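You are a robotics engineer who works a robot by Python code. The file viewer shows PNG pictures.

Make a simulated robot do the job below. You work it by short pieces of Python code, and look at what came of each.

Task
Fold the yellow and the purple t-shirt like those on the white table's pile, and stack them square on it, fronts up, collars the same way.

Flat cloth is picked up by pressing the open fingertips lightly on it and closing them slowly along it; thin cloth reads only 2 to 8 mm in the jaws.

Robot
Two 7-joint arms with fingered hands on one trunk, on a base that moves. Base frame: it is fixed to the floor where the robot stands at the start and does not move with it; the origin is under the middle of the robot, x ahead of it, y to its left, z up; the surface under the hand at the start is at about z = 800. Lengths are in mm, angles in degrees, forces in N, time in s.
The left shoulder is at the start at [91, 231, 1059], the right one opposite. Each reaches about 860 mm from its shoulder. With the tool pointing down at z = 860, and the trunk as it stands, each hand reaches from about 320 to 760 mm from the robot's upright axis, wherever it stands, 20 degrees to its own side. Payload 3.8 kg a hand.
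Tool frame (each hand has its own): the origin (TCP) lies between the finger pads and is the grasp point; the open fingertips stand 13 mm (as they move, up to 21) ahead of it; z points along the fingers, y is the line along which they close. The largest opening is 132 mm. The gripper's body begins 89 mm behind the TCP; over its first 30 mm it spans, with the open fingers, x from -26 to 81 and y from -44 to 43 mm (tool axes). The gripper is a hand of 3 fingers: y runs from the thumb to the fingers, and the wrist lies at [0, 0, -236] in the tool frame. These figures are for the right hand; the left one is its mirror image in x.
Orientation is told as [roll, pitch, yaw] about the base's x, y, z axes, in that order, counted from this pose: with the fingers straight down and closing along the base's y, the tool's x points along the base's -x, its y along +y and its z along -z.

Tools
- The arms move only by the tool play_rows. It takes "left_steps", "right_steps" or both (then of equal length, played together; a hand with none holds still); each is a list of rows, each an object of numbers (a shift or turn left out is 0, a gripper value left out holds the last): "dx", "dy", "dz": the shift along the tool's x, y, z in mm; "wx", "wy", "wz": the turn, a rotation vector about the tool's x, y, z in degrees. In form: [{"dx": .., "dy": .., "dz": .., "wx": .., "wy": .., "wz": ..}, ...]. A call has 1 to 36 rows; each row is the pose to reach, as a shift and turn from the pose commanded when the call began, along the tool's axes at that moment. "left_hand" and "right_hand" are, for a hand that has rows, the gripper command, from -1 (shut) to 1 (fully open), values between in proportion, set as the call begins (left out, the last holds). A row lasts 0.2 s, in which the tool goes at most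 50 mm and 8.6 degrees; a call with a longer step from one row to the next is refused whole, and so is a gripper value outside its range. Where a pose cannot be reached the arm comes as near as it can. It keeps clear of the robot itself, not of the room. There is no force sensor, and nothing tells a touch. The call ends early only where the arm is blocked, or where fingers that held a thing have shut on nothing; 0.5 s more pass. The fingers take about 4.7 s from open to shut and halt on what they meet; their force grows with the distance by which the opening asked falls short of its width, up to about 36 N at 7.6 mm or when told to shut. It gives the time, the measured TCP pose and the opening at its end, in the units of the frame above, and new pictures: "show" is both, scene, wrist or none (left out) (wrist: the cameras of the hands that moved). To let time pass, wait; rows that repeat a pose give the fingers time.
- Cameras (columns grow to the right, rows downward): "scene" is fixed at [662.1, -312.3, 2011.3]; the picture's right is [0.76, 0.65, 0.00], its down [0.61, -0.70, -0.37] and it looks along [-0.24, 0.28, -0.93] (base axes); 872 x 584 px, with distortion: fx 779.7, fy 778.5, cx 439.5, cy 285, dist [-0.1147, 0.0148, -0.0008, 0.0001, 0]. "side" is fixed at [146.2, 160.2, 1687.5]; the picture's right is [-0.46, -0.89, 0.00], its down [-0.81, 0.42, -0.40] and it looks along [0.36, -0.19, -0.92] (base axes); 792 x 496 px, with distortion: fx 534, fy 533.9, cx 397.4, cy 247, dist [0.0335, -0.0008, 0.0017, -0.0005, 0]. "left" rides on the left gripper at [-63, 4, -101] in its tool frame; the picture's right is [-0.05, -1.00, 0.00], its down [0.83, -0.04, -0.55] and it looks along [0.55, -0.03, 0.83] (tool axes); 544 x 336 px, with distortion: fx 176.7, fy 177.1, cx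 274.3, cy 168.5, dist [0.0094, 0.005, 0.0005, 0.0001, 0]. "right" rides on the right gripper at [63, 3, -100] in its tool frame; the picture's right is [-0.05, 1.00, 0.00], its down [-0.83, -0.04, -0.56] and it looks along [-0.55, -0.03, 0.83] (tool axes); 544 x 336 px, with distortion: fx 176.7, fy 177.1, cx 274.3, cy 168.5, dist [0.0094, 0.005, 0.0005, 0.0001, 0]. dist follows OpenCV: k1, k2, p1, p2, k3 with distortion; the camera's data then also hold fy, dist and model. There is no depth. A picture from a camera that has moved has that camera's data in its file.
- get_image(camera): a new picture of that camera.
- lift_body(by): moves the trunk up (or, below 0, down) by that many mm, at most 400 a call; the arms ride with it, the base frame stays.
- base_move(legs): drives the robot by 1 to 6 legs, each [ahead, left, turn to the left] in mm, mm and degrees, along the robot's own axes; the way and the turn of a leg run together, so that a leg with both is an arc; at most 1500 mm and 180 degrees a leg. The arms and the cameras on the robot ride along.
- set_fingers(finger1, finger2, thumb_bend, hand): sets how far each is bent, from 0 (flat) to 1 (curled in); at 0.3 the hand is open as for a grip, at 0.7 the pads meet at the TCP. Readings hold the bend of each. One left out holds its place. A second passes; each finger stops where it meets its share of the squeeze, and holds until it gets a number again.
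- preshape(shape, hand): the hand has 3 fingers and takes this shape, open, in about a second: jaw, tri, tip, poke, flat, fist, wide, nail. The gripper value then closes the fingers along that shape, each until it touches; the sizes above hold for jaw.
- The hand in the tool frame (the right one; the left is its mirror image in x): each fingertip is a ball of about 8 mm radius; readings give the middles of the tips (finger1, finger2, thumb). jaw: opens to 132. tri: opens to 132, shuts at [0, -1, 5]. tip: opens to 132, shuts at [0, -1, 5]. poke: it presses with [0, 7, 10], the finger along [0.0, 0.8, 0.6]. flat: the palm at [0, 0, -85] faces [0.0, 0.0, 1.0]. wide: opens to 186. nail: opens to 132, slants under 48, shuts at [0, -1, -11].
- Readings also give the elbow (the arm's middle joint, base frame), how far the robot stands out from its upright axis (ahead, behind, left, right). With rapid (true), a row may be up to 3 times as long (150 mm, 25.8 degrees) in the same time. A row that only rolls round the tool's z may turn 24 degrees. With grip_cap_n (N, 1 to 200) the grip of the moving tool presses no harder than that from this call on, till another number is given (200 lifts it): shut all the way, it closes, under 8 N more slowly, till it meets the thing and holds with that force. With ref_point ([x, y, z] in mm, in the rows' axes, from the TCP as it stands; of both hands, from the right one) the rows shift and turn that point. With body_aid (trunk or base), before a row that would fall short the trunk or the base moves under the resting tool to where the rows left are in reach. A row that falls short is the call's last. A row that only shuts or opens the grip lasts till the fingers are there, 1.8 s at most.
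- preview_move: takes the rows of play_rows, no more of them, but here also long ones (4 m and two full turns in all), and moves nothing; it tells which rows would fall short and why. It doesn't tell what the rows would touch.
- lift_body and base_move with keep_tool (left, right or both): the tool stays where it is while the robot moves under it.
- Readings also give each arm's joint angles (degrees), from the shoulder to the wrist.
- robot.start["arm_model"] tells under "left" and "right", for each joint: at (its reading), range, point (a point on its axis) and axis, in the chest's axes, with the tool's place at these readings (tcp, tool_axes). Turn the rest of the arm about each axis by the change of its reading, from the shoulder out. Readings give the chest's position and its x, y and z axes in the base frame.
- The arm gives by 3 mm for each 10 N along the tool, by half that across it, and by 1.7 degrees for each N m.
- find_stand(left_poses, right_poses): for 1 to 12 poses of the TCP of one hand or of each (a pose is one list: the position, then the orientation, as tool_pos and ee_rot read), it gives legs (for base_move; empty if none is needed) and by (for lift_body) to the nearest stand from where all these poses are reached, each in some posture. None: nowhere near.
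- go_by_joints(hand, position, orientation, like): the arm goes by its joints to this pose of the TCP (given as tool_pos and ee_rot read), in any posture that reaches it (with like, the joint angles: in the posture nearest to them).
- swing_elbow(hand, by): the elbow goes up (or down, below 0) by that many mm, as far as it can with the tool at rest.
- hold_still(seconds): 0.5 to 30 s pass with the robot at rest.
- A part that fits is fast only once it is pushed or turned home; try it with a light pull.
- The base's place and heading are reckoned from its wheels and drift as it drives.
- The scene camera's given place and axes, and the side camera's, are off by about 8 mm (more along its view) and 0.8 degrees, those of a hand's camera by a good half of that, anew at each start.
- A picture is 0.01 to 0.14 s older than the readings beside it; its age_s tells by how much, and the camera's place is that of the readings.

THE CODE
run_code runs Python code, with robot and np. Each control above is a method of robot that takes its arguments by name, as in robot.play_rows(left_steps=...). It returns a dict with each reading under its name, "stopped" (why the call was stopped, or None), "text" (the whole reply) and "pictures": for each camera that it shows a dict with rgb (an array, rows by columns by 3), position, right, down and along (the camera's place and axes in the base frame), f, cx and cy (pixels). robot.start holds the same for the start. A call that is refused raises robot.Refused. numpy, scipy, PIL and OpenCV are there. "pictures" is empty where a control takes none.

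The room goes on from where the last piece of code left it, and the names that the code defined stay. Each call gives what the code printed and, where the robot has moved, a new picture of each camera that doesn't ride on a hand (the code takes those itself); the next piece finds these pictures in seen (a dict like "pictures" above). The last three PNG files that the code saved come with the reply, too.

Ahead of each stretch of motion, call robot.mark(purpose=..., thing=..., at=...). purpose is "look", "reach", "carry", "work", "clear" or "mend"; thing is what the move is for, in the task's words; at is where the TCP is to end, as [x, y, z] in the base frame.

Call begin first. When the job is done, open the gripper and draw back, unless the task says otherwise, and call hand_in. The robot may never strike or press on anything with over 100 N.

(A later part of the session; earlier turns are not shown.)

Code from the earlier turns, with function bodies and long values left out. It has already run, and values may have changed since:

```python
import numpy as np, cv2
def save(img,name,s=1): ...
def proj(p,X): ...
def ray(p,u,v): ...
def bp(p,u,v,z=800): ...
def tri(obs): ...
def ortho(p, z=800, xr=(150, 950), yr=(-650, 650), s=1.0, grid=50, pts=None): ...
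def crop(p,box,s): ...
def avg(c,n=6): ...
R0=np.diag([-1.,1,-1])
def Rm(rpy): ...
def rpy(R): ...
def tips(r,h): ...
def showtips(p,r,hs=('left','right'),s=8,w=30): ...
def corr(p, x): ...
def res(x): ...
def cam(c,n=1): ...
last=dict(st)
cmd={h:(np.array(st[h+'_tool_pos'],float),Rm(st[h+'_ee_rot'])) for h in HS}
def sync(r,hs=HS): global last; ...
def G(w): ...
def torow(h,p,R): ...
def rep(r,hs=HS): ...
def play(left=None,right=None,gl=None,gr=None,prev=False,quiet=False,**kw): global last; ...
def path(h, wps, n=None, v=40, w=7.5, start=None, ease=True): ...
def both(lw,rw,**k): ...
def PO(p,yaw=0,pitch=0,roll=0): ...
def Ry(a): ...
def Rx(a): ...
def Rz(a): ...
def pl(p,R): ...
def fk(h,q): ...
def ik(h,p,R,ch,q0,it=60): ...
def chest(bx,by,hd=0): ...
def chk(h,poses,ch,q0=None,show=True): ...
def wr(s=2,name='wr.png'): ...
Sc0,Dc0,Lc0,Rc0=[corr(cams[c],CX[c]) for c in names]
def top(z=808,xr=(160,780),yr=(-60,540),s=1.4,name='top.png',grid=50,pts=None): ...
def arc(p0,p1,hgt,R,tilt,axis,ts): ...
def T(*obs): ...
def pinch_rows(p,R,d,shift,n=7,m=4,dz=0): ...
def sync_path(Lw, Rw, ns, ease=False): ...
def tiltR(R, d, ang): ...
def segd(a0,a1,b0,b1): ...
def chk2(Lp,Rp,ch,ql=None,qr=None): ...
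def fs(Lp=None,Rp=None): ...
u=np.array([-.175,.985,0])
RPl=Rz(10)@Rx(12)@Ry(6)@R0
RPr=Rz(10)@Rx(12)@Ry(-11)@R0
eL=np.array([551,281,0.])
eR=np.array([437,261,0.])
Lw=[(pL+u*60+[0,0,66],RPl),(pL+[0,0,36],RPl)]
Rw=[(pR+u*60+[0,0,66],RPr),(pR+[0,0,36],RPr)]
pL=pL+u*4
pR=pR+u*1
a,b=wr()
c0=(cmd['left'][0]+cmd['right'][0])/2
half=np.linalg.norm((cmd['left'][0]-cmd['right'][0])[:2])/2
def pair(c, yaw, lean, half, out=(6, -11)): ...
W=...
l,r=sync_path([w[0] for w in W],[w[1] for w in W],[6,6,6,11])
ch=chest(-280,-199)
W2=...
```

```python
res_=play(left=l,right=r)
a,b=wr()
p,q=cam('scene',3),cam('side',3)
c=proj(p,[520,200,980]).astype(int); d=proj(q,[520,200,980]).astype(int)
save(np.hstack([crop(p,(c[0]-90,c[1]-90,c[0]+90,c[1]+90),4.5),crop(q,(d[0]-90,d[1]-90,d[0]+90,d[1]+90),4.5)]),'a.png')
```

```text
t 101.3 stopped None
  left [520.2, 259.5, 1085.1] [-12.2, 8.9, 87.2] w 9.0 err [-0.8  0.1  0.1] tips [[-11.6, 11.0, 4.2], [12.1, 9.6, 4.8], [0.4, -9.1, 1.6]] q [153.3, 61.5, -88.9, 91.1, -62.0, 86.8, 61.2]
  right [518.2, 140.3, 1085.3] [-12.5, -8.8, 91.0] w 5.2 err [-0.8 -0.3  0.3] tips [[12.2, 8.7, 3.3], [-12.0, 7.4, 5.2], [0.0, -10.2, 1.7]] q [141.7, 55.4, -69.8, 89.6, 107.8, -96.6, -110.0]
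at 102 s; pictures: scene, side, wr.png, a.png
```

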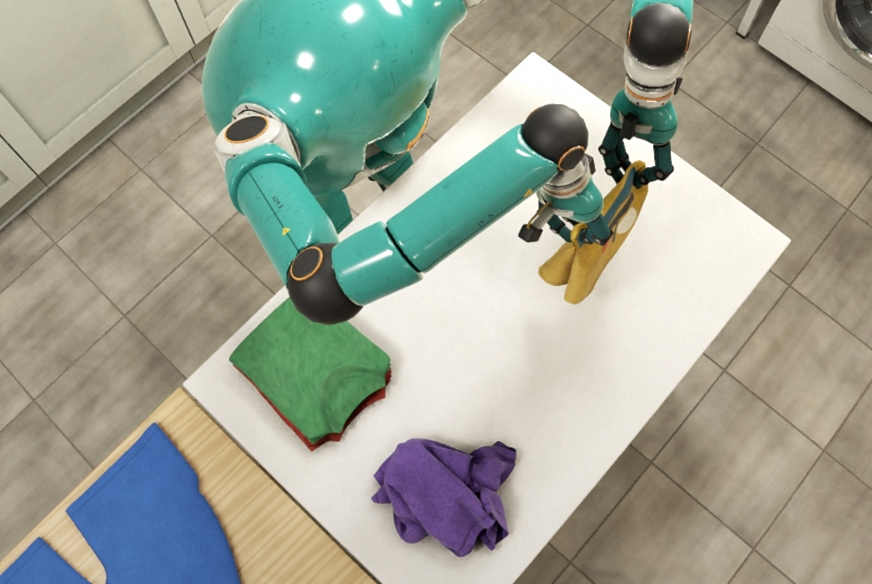

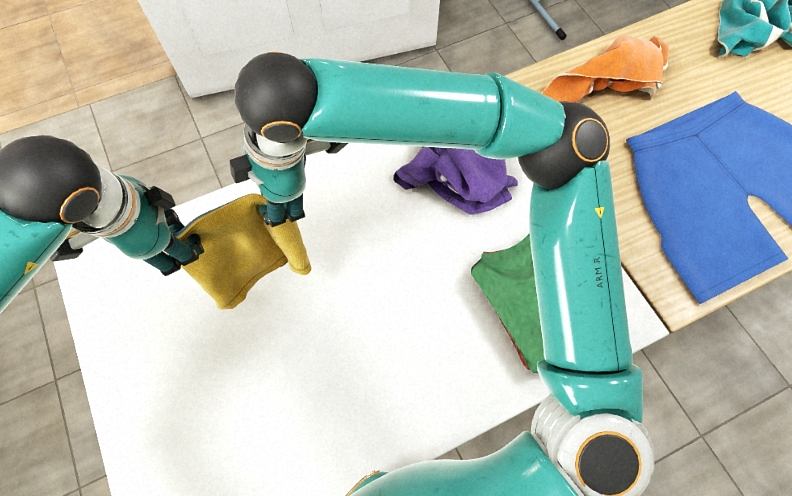

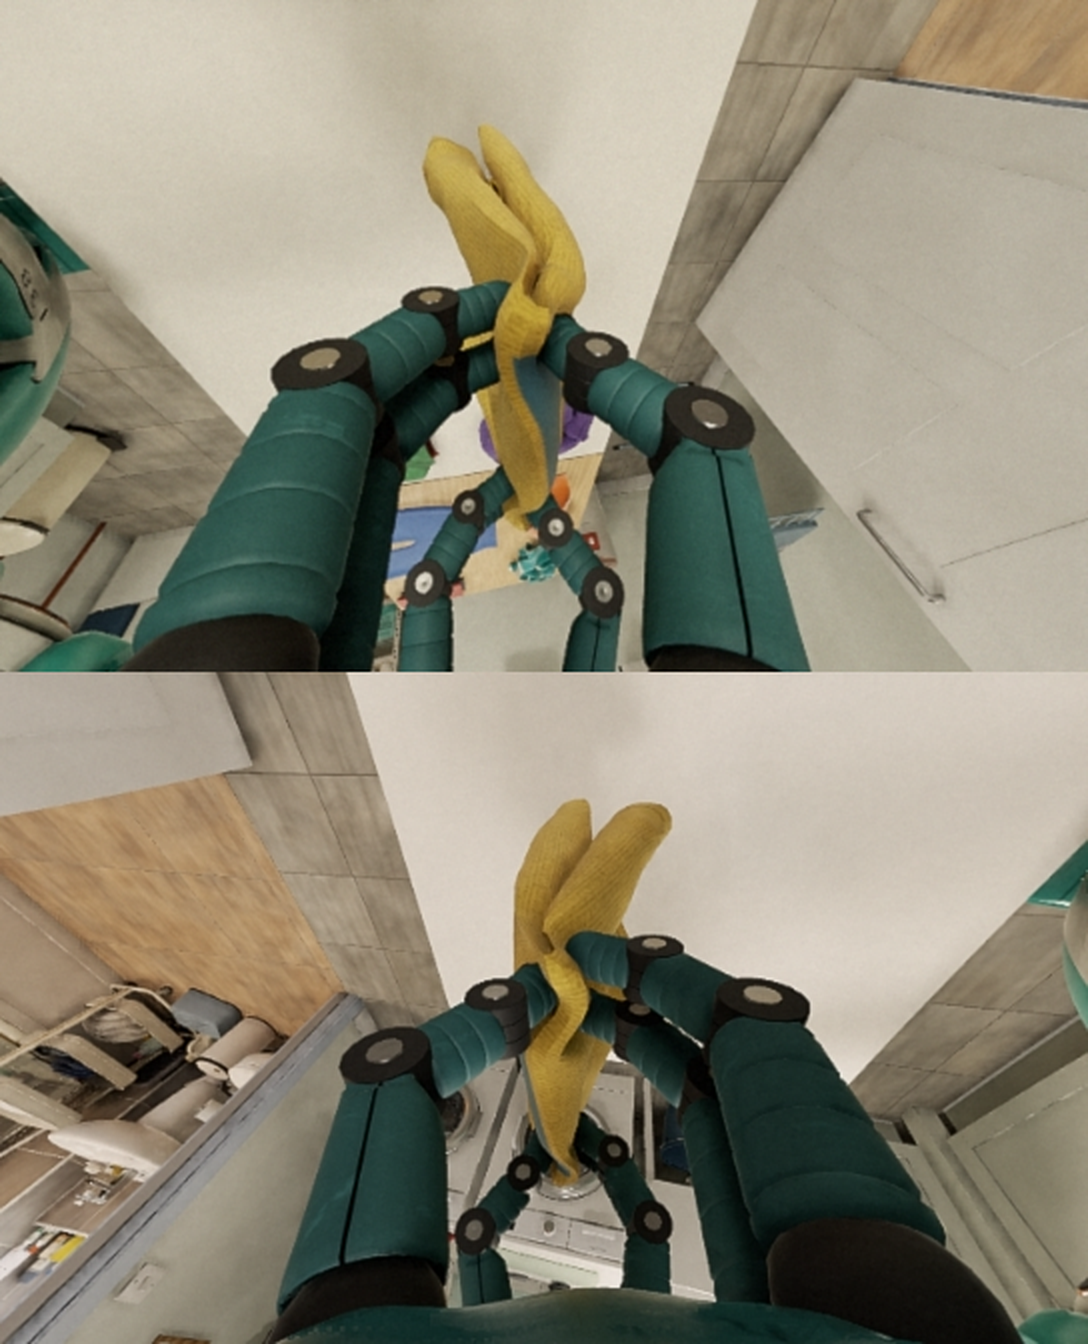

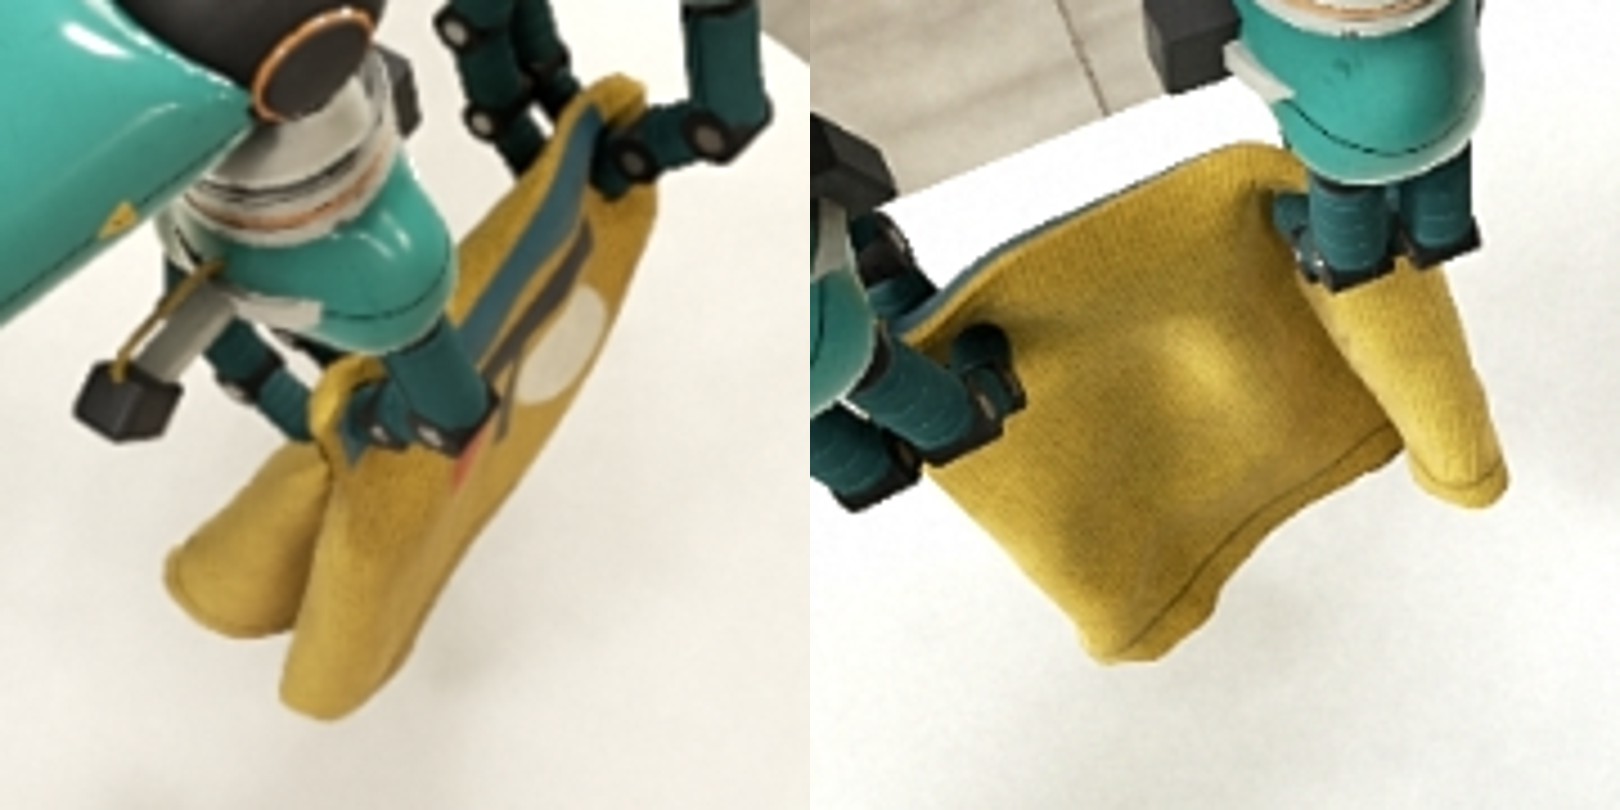

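```python
r_=robot.base_move(legs=[[-315,-385,0]]); sync(r_); rep(r_); print(r_['robot x, y, heading'],r_['chest position'])
p,q=cam('scene',3),cam('side',3)
save(np.vstack([showtips(p,last,s=7),showtips(q,last,s=7)]),'b.png')
a,b=wr()
```

```text
t 106.4 stopped None
  left [201.2, -122.6, 1084.5] [-12.2, 8.9, 87.5] w 9.0 err [0. 0. 0.] tips [[-11.6, 11.0, 4.2], [12.1, 9.6, 4.8], [0.4, -9.1, 1.6]] q [153.3, 61.4, -89.0, 91.0, -62.0, 86.9, 61.0]
  right [199.6, -241.5, 1085.0] [-12.5, -8.8, 91.4] w 5.5 err [0. 0. 0.] tips [[12.2, 8.7, 3.3], [-11.8, 7.0, 6.2], [0.0, -10.2, 1.7]] q [141.7, 55.4, -69.8, 89.6, 107.8, -96.6, -110.0]
[-324.4, -199.4, 0.4] [-275.3, -199.3, 1041.6]
at 107 s; pictures: scene, side, b.png, wr.png
```

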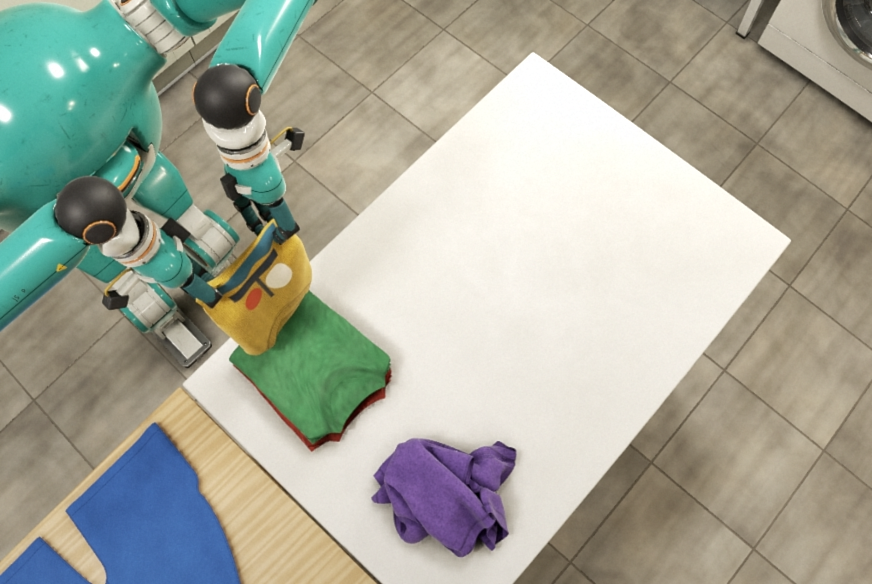

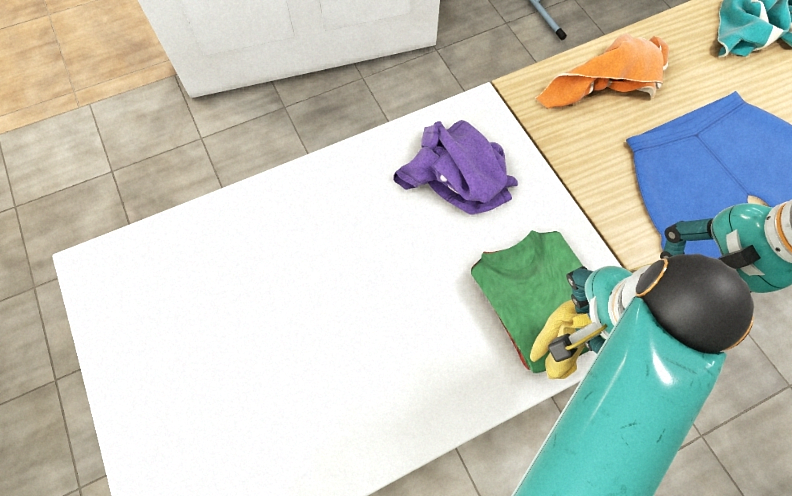

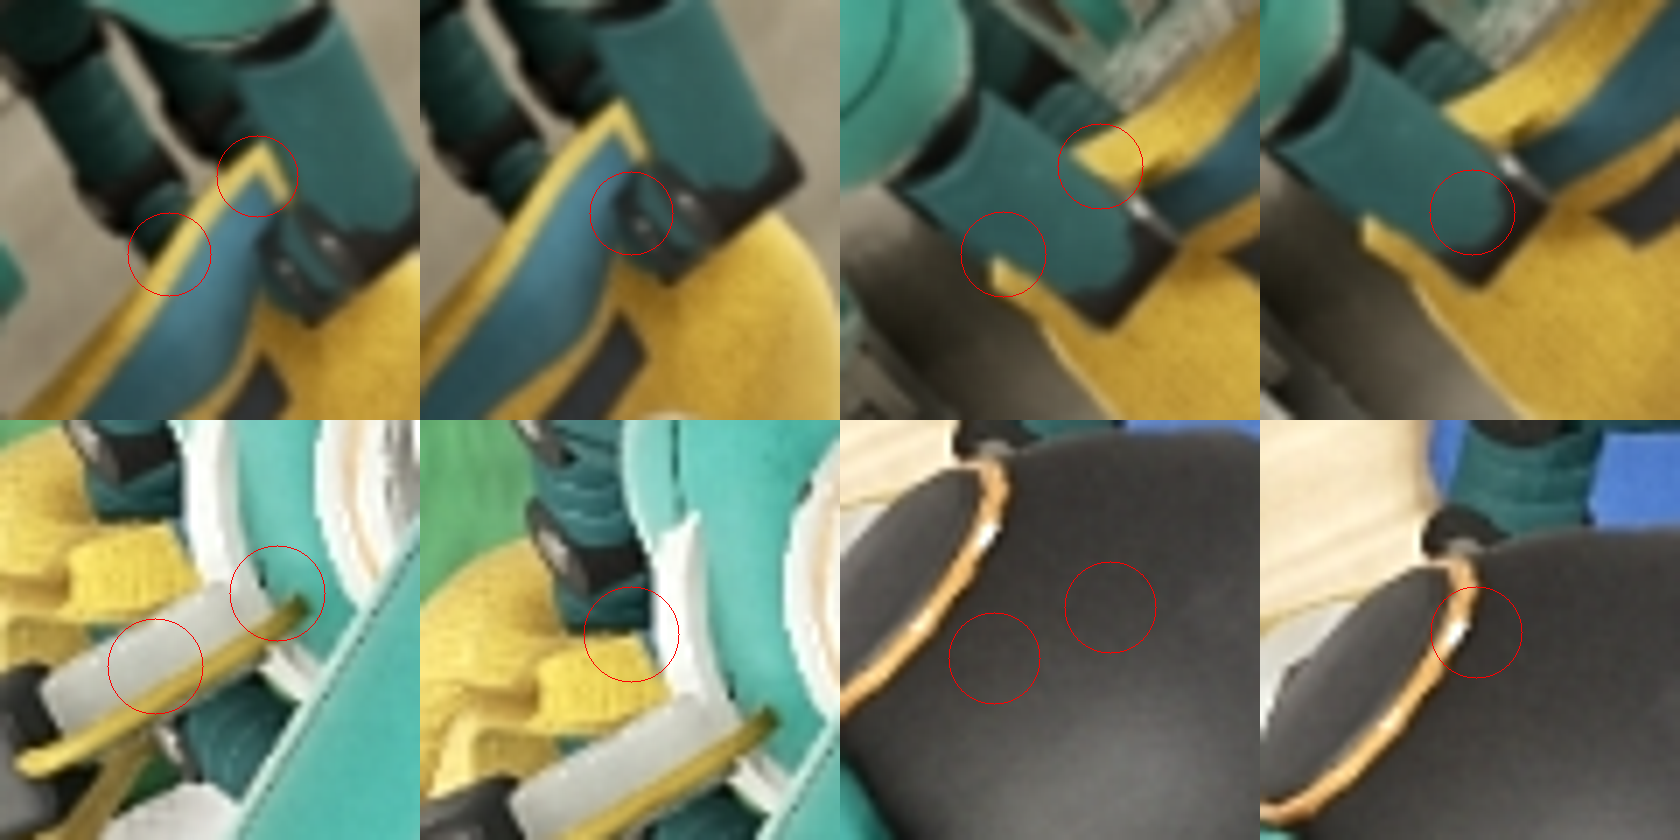

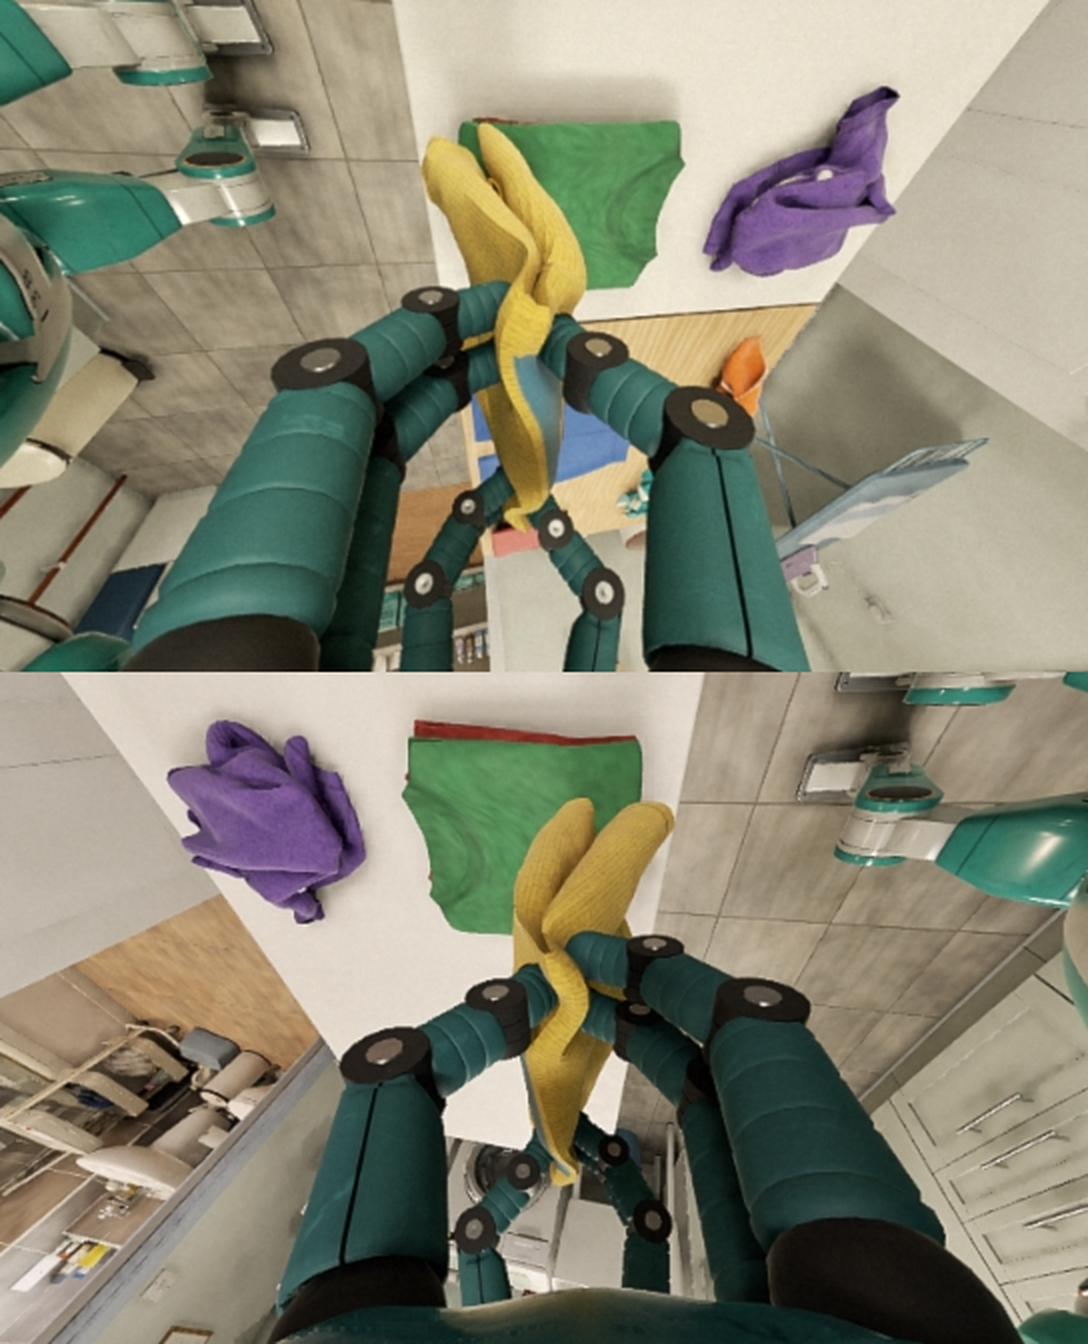

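```python
a,b=cam('left',3),cam('right',3)
print('green collar tips',T((a,686/2,163/2),(b,428/2,(874-672)/2),(p,386,378)),T((a,658/2,257/2),(b,402/2,(796-672)/2),(p,342,434)))
print('green corners',T((a,678/2,122/2),(b,448/2,(925-672)/2),(p,390,357)),T((a,632/2,285/2),(b,409/2,(739-672)/2),(p,314,443.5)))
print('near corner',T((b,641/2,(738-672)/2),(p,230,360),(Dc0,623,327)))
print('hem corner R',T((b,662/2,(806-672)/2),(Dc0,0,0))[0] if False else '')
save(np.hstack([ortho(x,z=843,xr=(150,450),yr=(-330,-70),s=2,grid=20) for x in (a,b,p)]),'a.png')
```

```text
green collar tips (array([ 401.8, -151.1,  822.5]), array([ 1.9, 17.8, 16.9])) (array([ 400.9, -248.7,  830.8]), array([5.1, 1.8, 3.8]))
green corners (array([ 381.8, -111.4,  835.5]), array([5.6, 7.5, 4.2])) (array([ 377.9, -288.7,  828.9]), array([5.4, 1.8, 4.3]))
near corner (array([ 187.1, -280.1,  832.5]), array([3.8, 3.5, 2.1]))
hem corner R
at 107 s; pictures: a.png
```

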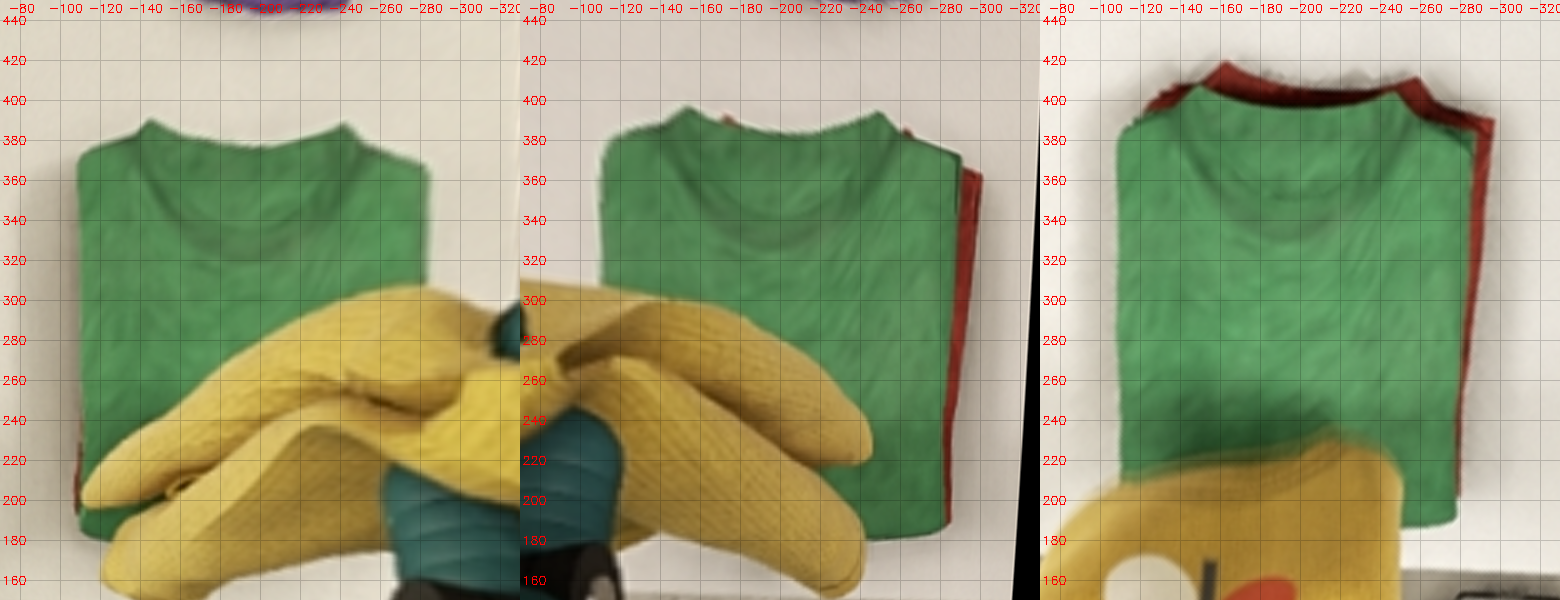

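```python
hf=half+1.5
W=[pair([330,-192,1078],89,-22,hf,(9,-9)),pair([415,-198,1045],89,-30,hf,(9,-9))]
l,r=sync_path([w[0] for w in W],[w[1] for w in W],[6,6])
W2=[pair([340,-198,985],89,-38,hf,(9,-9)),pair([260,-198,925],89,-45,hf,(9,-9)),pair([210,-198,858],89,-52,hf,(9,-9)),pair([165,-198,868],89,-48,hf,(9,-9))]
_=play(left=l+[w[0] for w in W2],right=r+[w[1] for w in W2],prev=True)
res_=play(left=l,right=r)
a,b=wr()
```

```text
every row is in reach
left fingertips at the last pose, as now bent (base frame): [[163.0, -127.0, 857.0], [161.0, -151.0, 859.0], [173.0, -139.0, 874.0]]
right fingertips at the last pose, as now bent (base frame): [[162.0, -269.0, 859.0], [162.0, -245.0, 860.0], [172.0, -258.0, 874.0]]
t 109.7 stopped None
  left [415.5, -139.9, 1045.8] [-30.2, 7.9, 84.4] w 9.0 err [-0.5 -1.3  0.8] tips [[-12.5, 9.3, 2.8], [12.1, 9.6, 4.8], [0.4, -9.1, 1.6]] q [141.0, 42.4, -90.4, 53.3, -78.7, 70.9, 38.5]
  right [413.2, -258.7, 1045.3] [-30.3, -7.7, 93.5] w 5.2 err [-0.8 -1.3  0.3] tips [[12.2, 8.7, 3.3], [-11.6, 6.9, 5.1], [0.0, -10.2, 1.7]] q [134.7, 42.9, -75.5, 55.9, 87.5, -78.1, -136.8]
at 110 s; pictures: scene, side, wr.png
```

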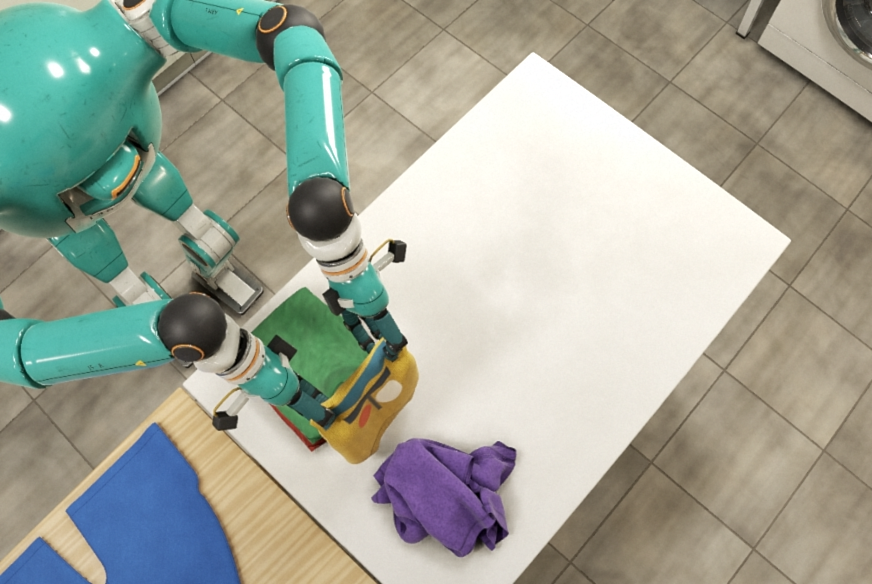

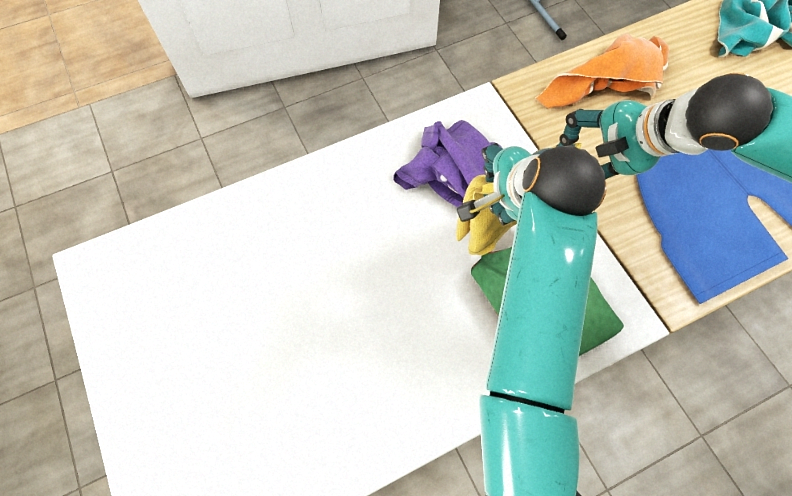

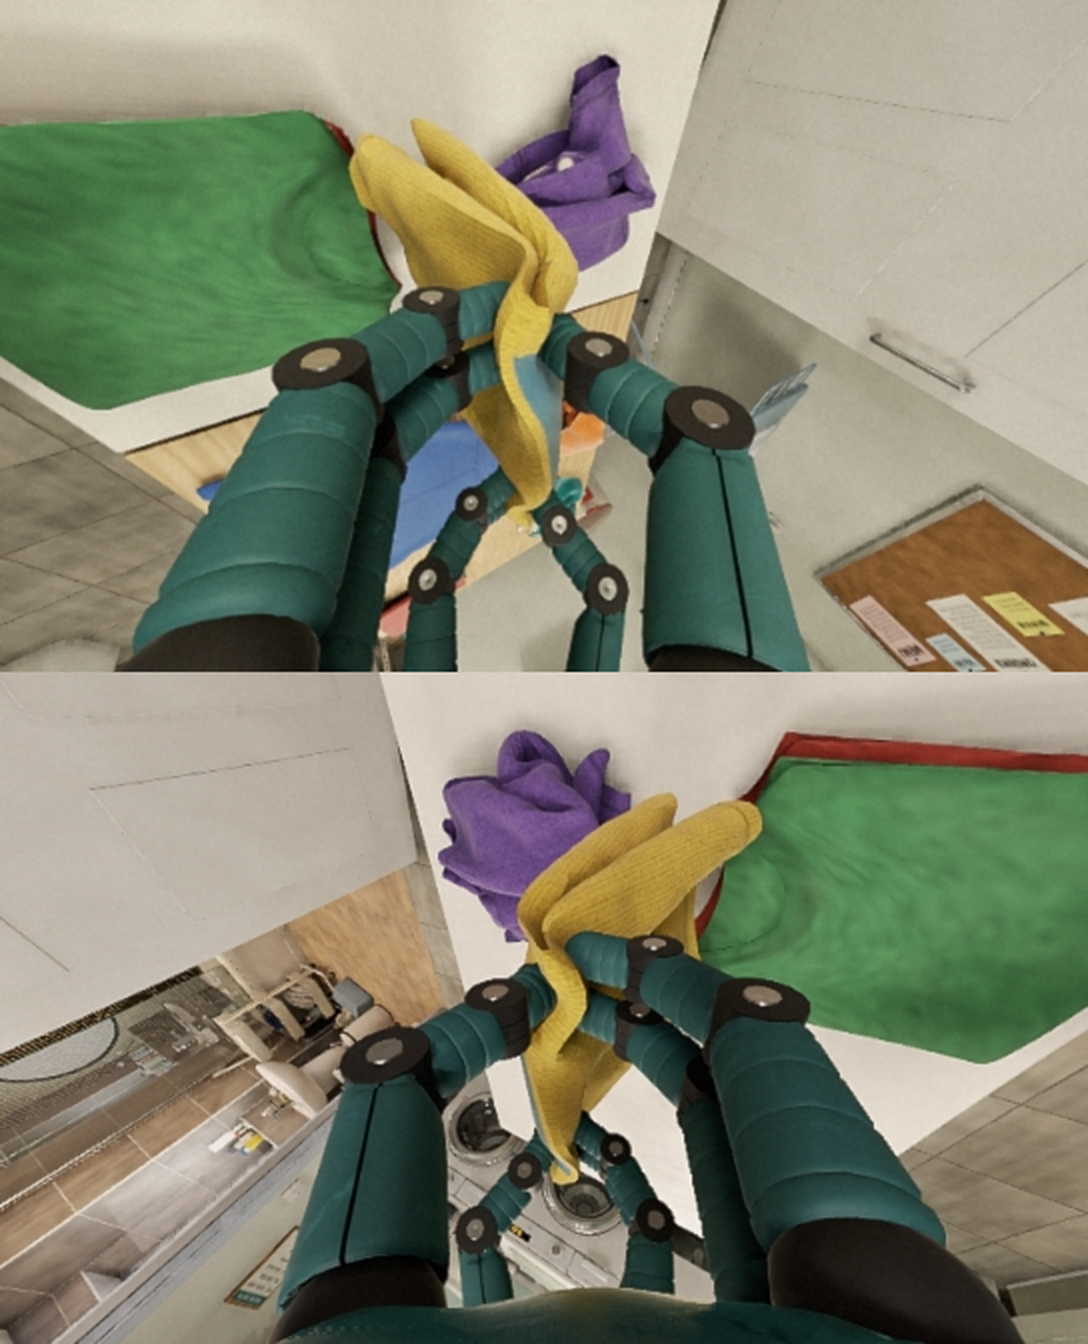

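```python
p,q=cam('scene',3),cam('side',3)
print('hem L',T((a,362/2,134/2),(q,474,254)),'collar L',T((a,417/2,120/2),(q,459,240)))
print('collar R',T((b,668/2,(793-672)/2),(p,358,464)))
save(np.hstack([crop(p,(290,320,440,470),5),crop(q,(430,140,580,290),5)]),'a.png')
```

```text
hem L (array([ 390.9, -109.6,  903.5]), array([1.4, 1.4])) collar L (array([ 419.1, -101.3,  910.5]), array([1.5, 1.5]))
collar R (array([ 449. , -264.8,  800.7]), array([1.3, 1.3]))
at 113 s; pictures: a.png
```

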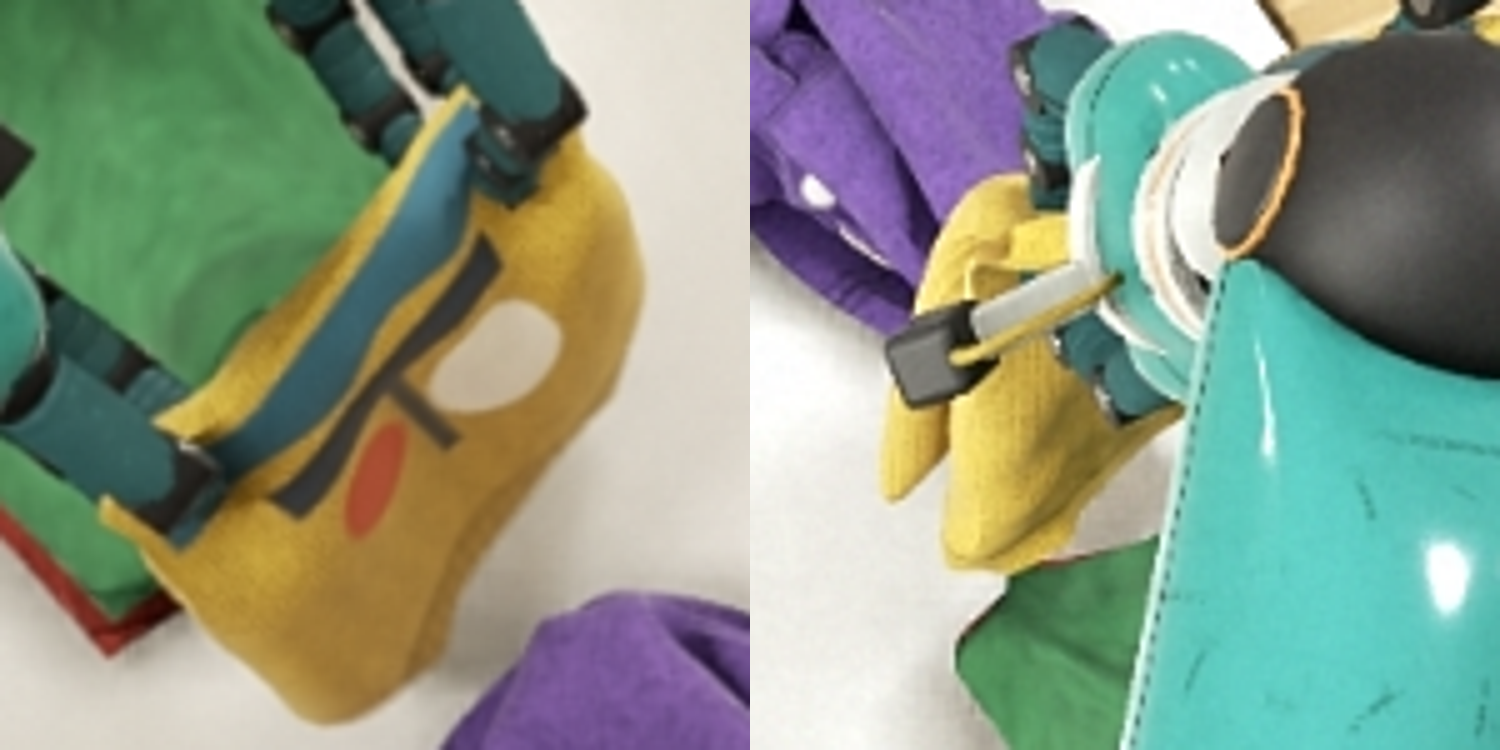

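```python
W=[pair([402,-198,1008],89,-36,hf,(9,-9)),pair([378,-198,990],89,-40,hf,(9,-9))]
l,r=sync_path([w[0] for w in W],[w[1] for w in W],[3,3])
res_=play(left=l,right=r)
a,b=wr(); p,q=cam('scene',3),cam('side',3)
save(np.hstack([crop(p,(270,300,430,470),5),crop(q,(430,160,590,330),5)]),'a.png')
```

```text
t 117.2 stopped None
  left [378.7, -139.3, 990.2] [-40.2, 6.7, 83.1] w 9.0 err [-0.3 -0.7  0.2] tips [[-12.5, 9.3, 2.8], [12.1, 9.6, 4.8], [0.4, -9.1, 1.6]] q [141.8, 54.1, -99.0, 86.1, -95.7, 55.7, 64.0]
  right [376.9, -258.7, 990.3] [-40.4, -6.9, 94.8] w 5.2 err [-0.1 -1.3  0.3] tips [[12.2, 8.7, 3.3], [-11.6, 6.9, 5.1], [0.0, -10.2, 1.7]] q [129.8, 54.5, -80.0, 87.5, 73.4, -68.1, -114.5]
at 118 s; pictures: scene, side, wr.png, a.png
```

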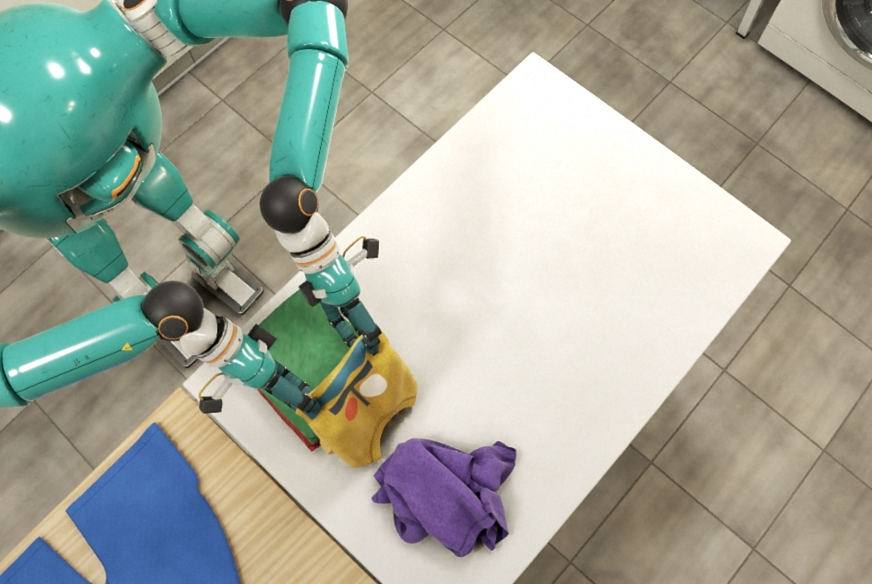

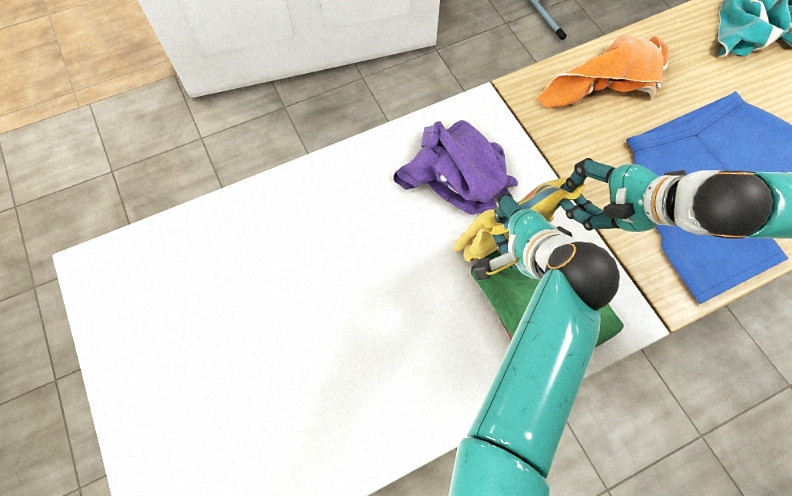

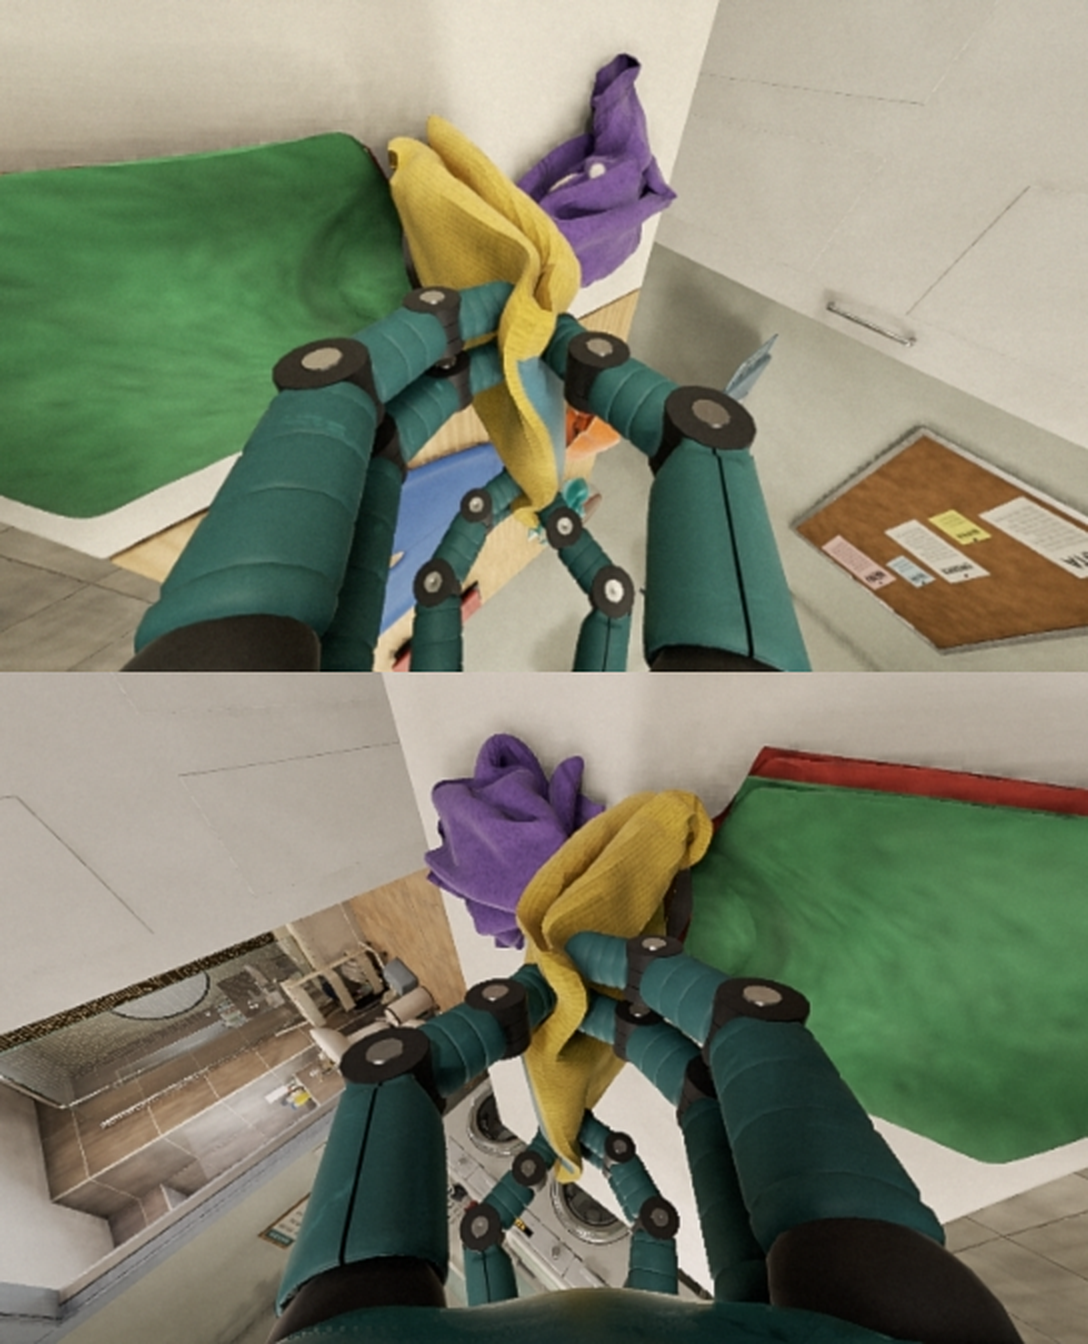

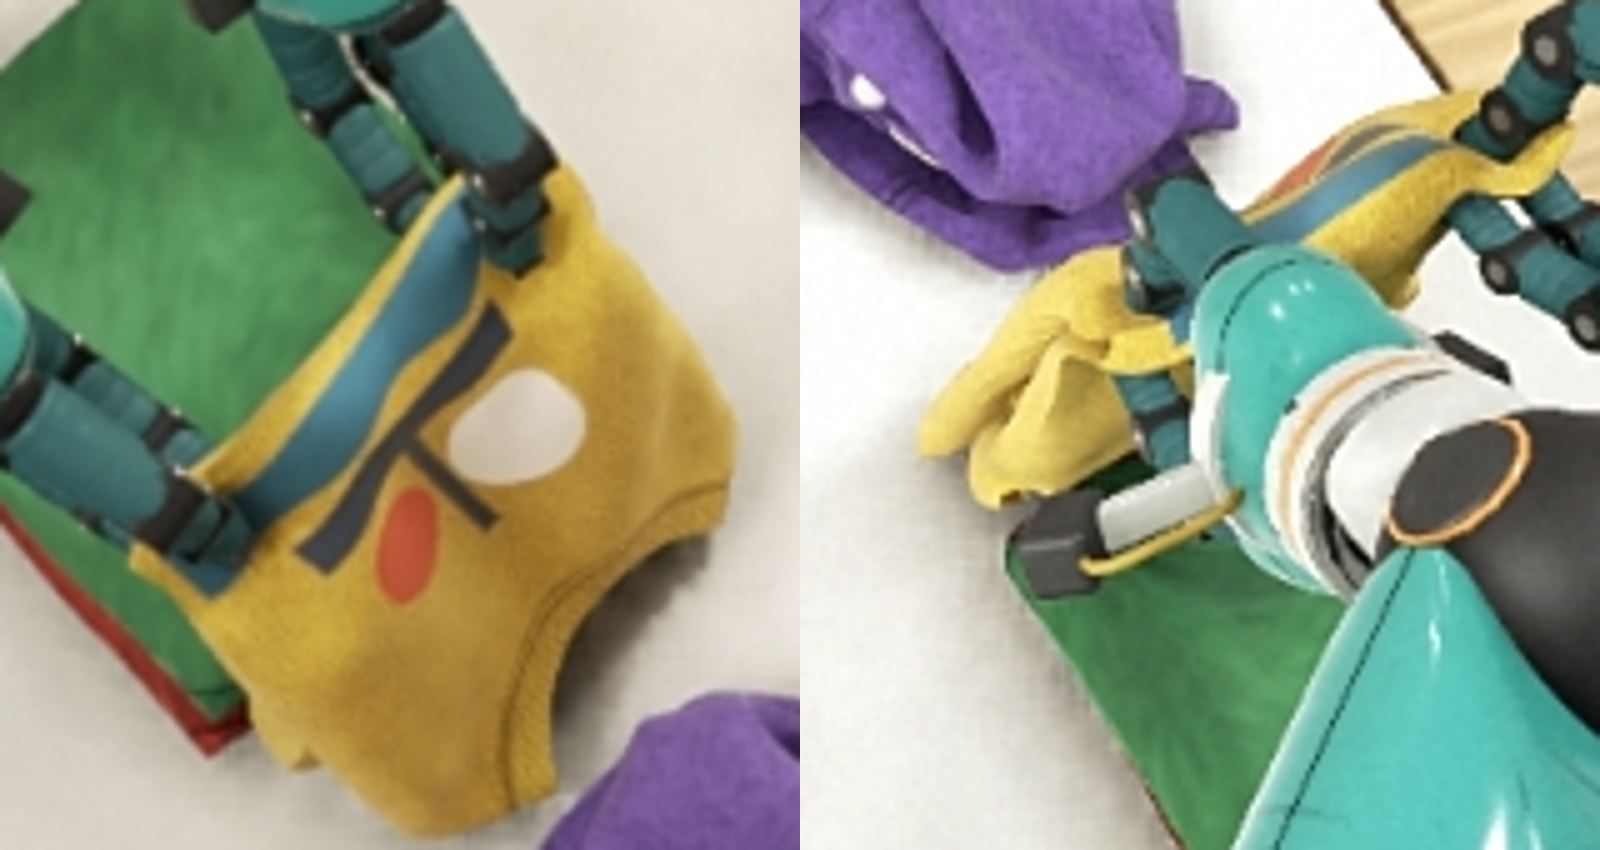

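```python
W=[pair([340,-198,990],89,-43,hf,(9,-9)),pair([298,-198,964],89,-46,hf,(9,-9)),pair([262,-198,925],89,-49,hf,(9,-9))]
l,r=sync_path([w[0] for w in W],[w[1] for w in W],[3,3,3])
res_=play(left=l,right=r)
a,b=wr(); p,q=top(z=850,xr=(140,480),yr=(-340,-60),s=2.8,grid=20)
```

```text
t 120.6 stopped None
  left [262.0, -139.4, 925.2] [-49.3, 6.0, 82.2] w 9.0 err [-1.  -0.8  0.2] tips [[-12.5, 9.3, 2.8], [12.1, 9.6, 4.8], [0.4, -9.1, 1.6]] q [140.0, 61.8, -103.5, 123.7, -129.4, 62.1, 103.5]
  right [260.2, -258.2, 925.5] [-49.4, -5.8, 95.7] w 5.2 err [-0.8 -0.8  0.5] tips [[11.5, 7.5, 2.9], [-11.6, 6.9, 5.1], [0.0, -10.2, 1.7]] q [124.3, 61.9, -84.0, 124.3, 48.9, -75.4, -82.9]
at 121 s; pictures: scene, side, wr.png, top.png
```

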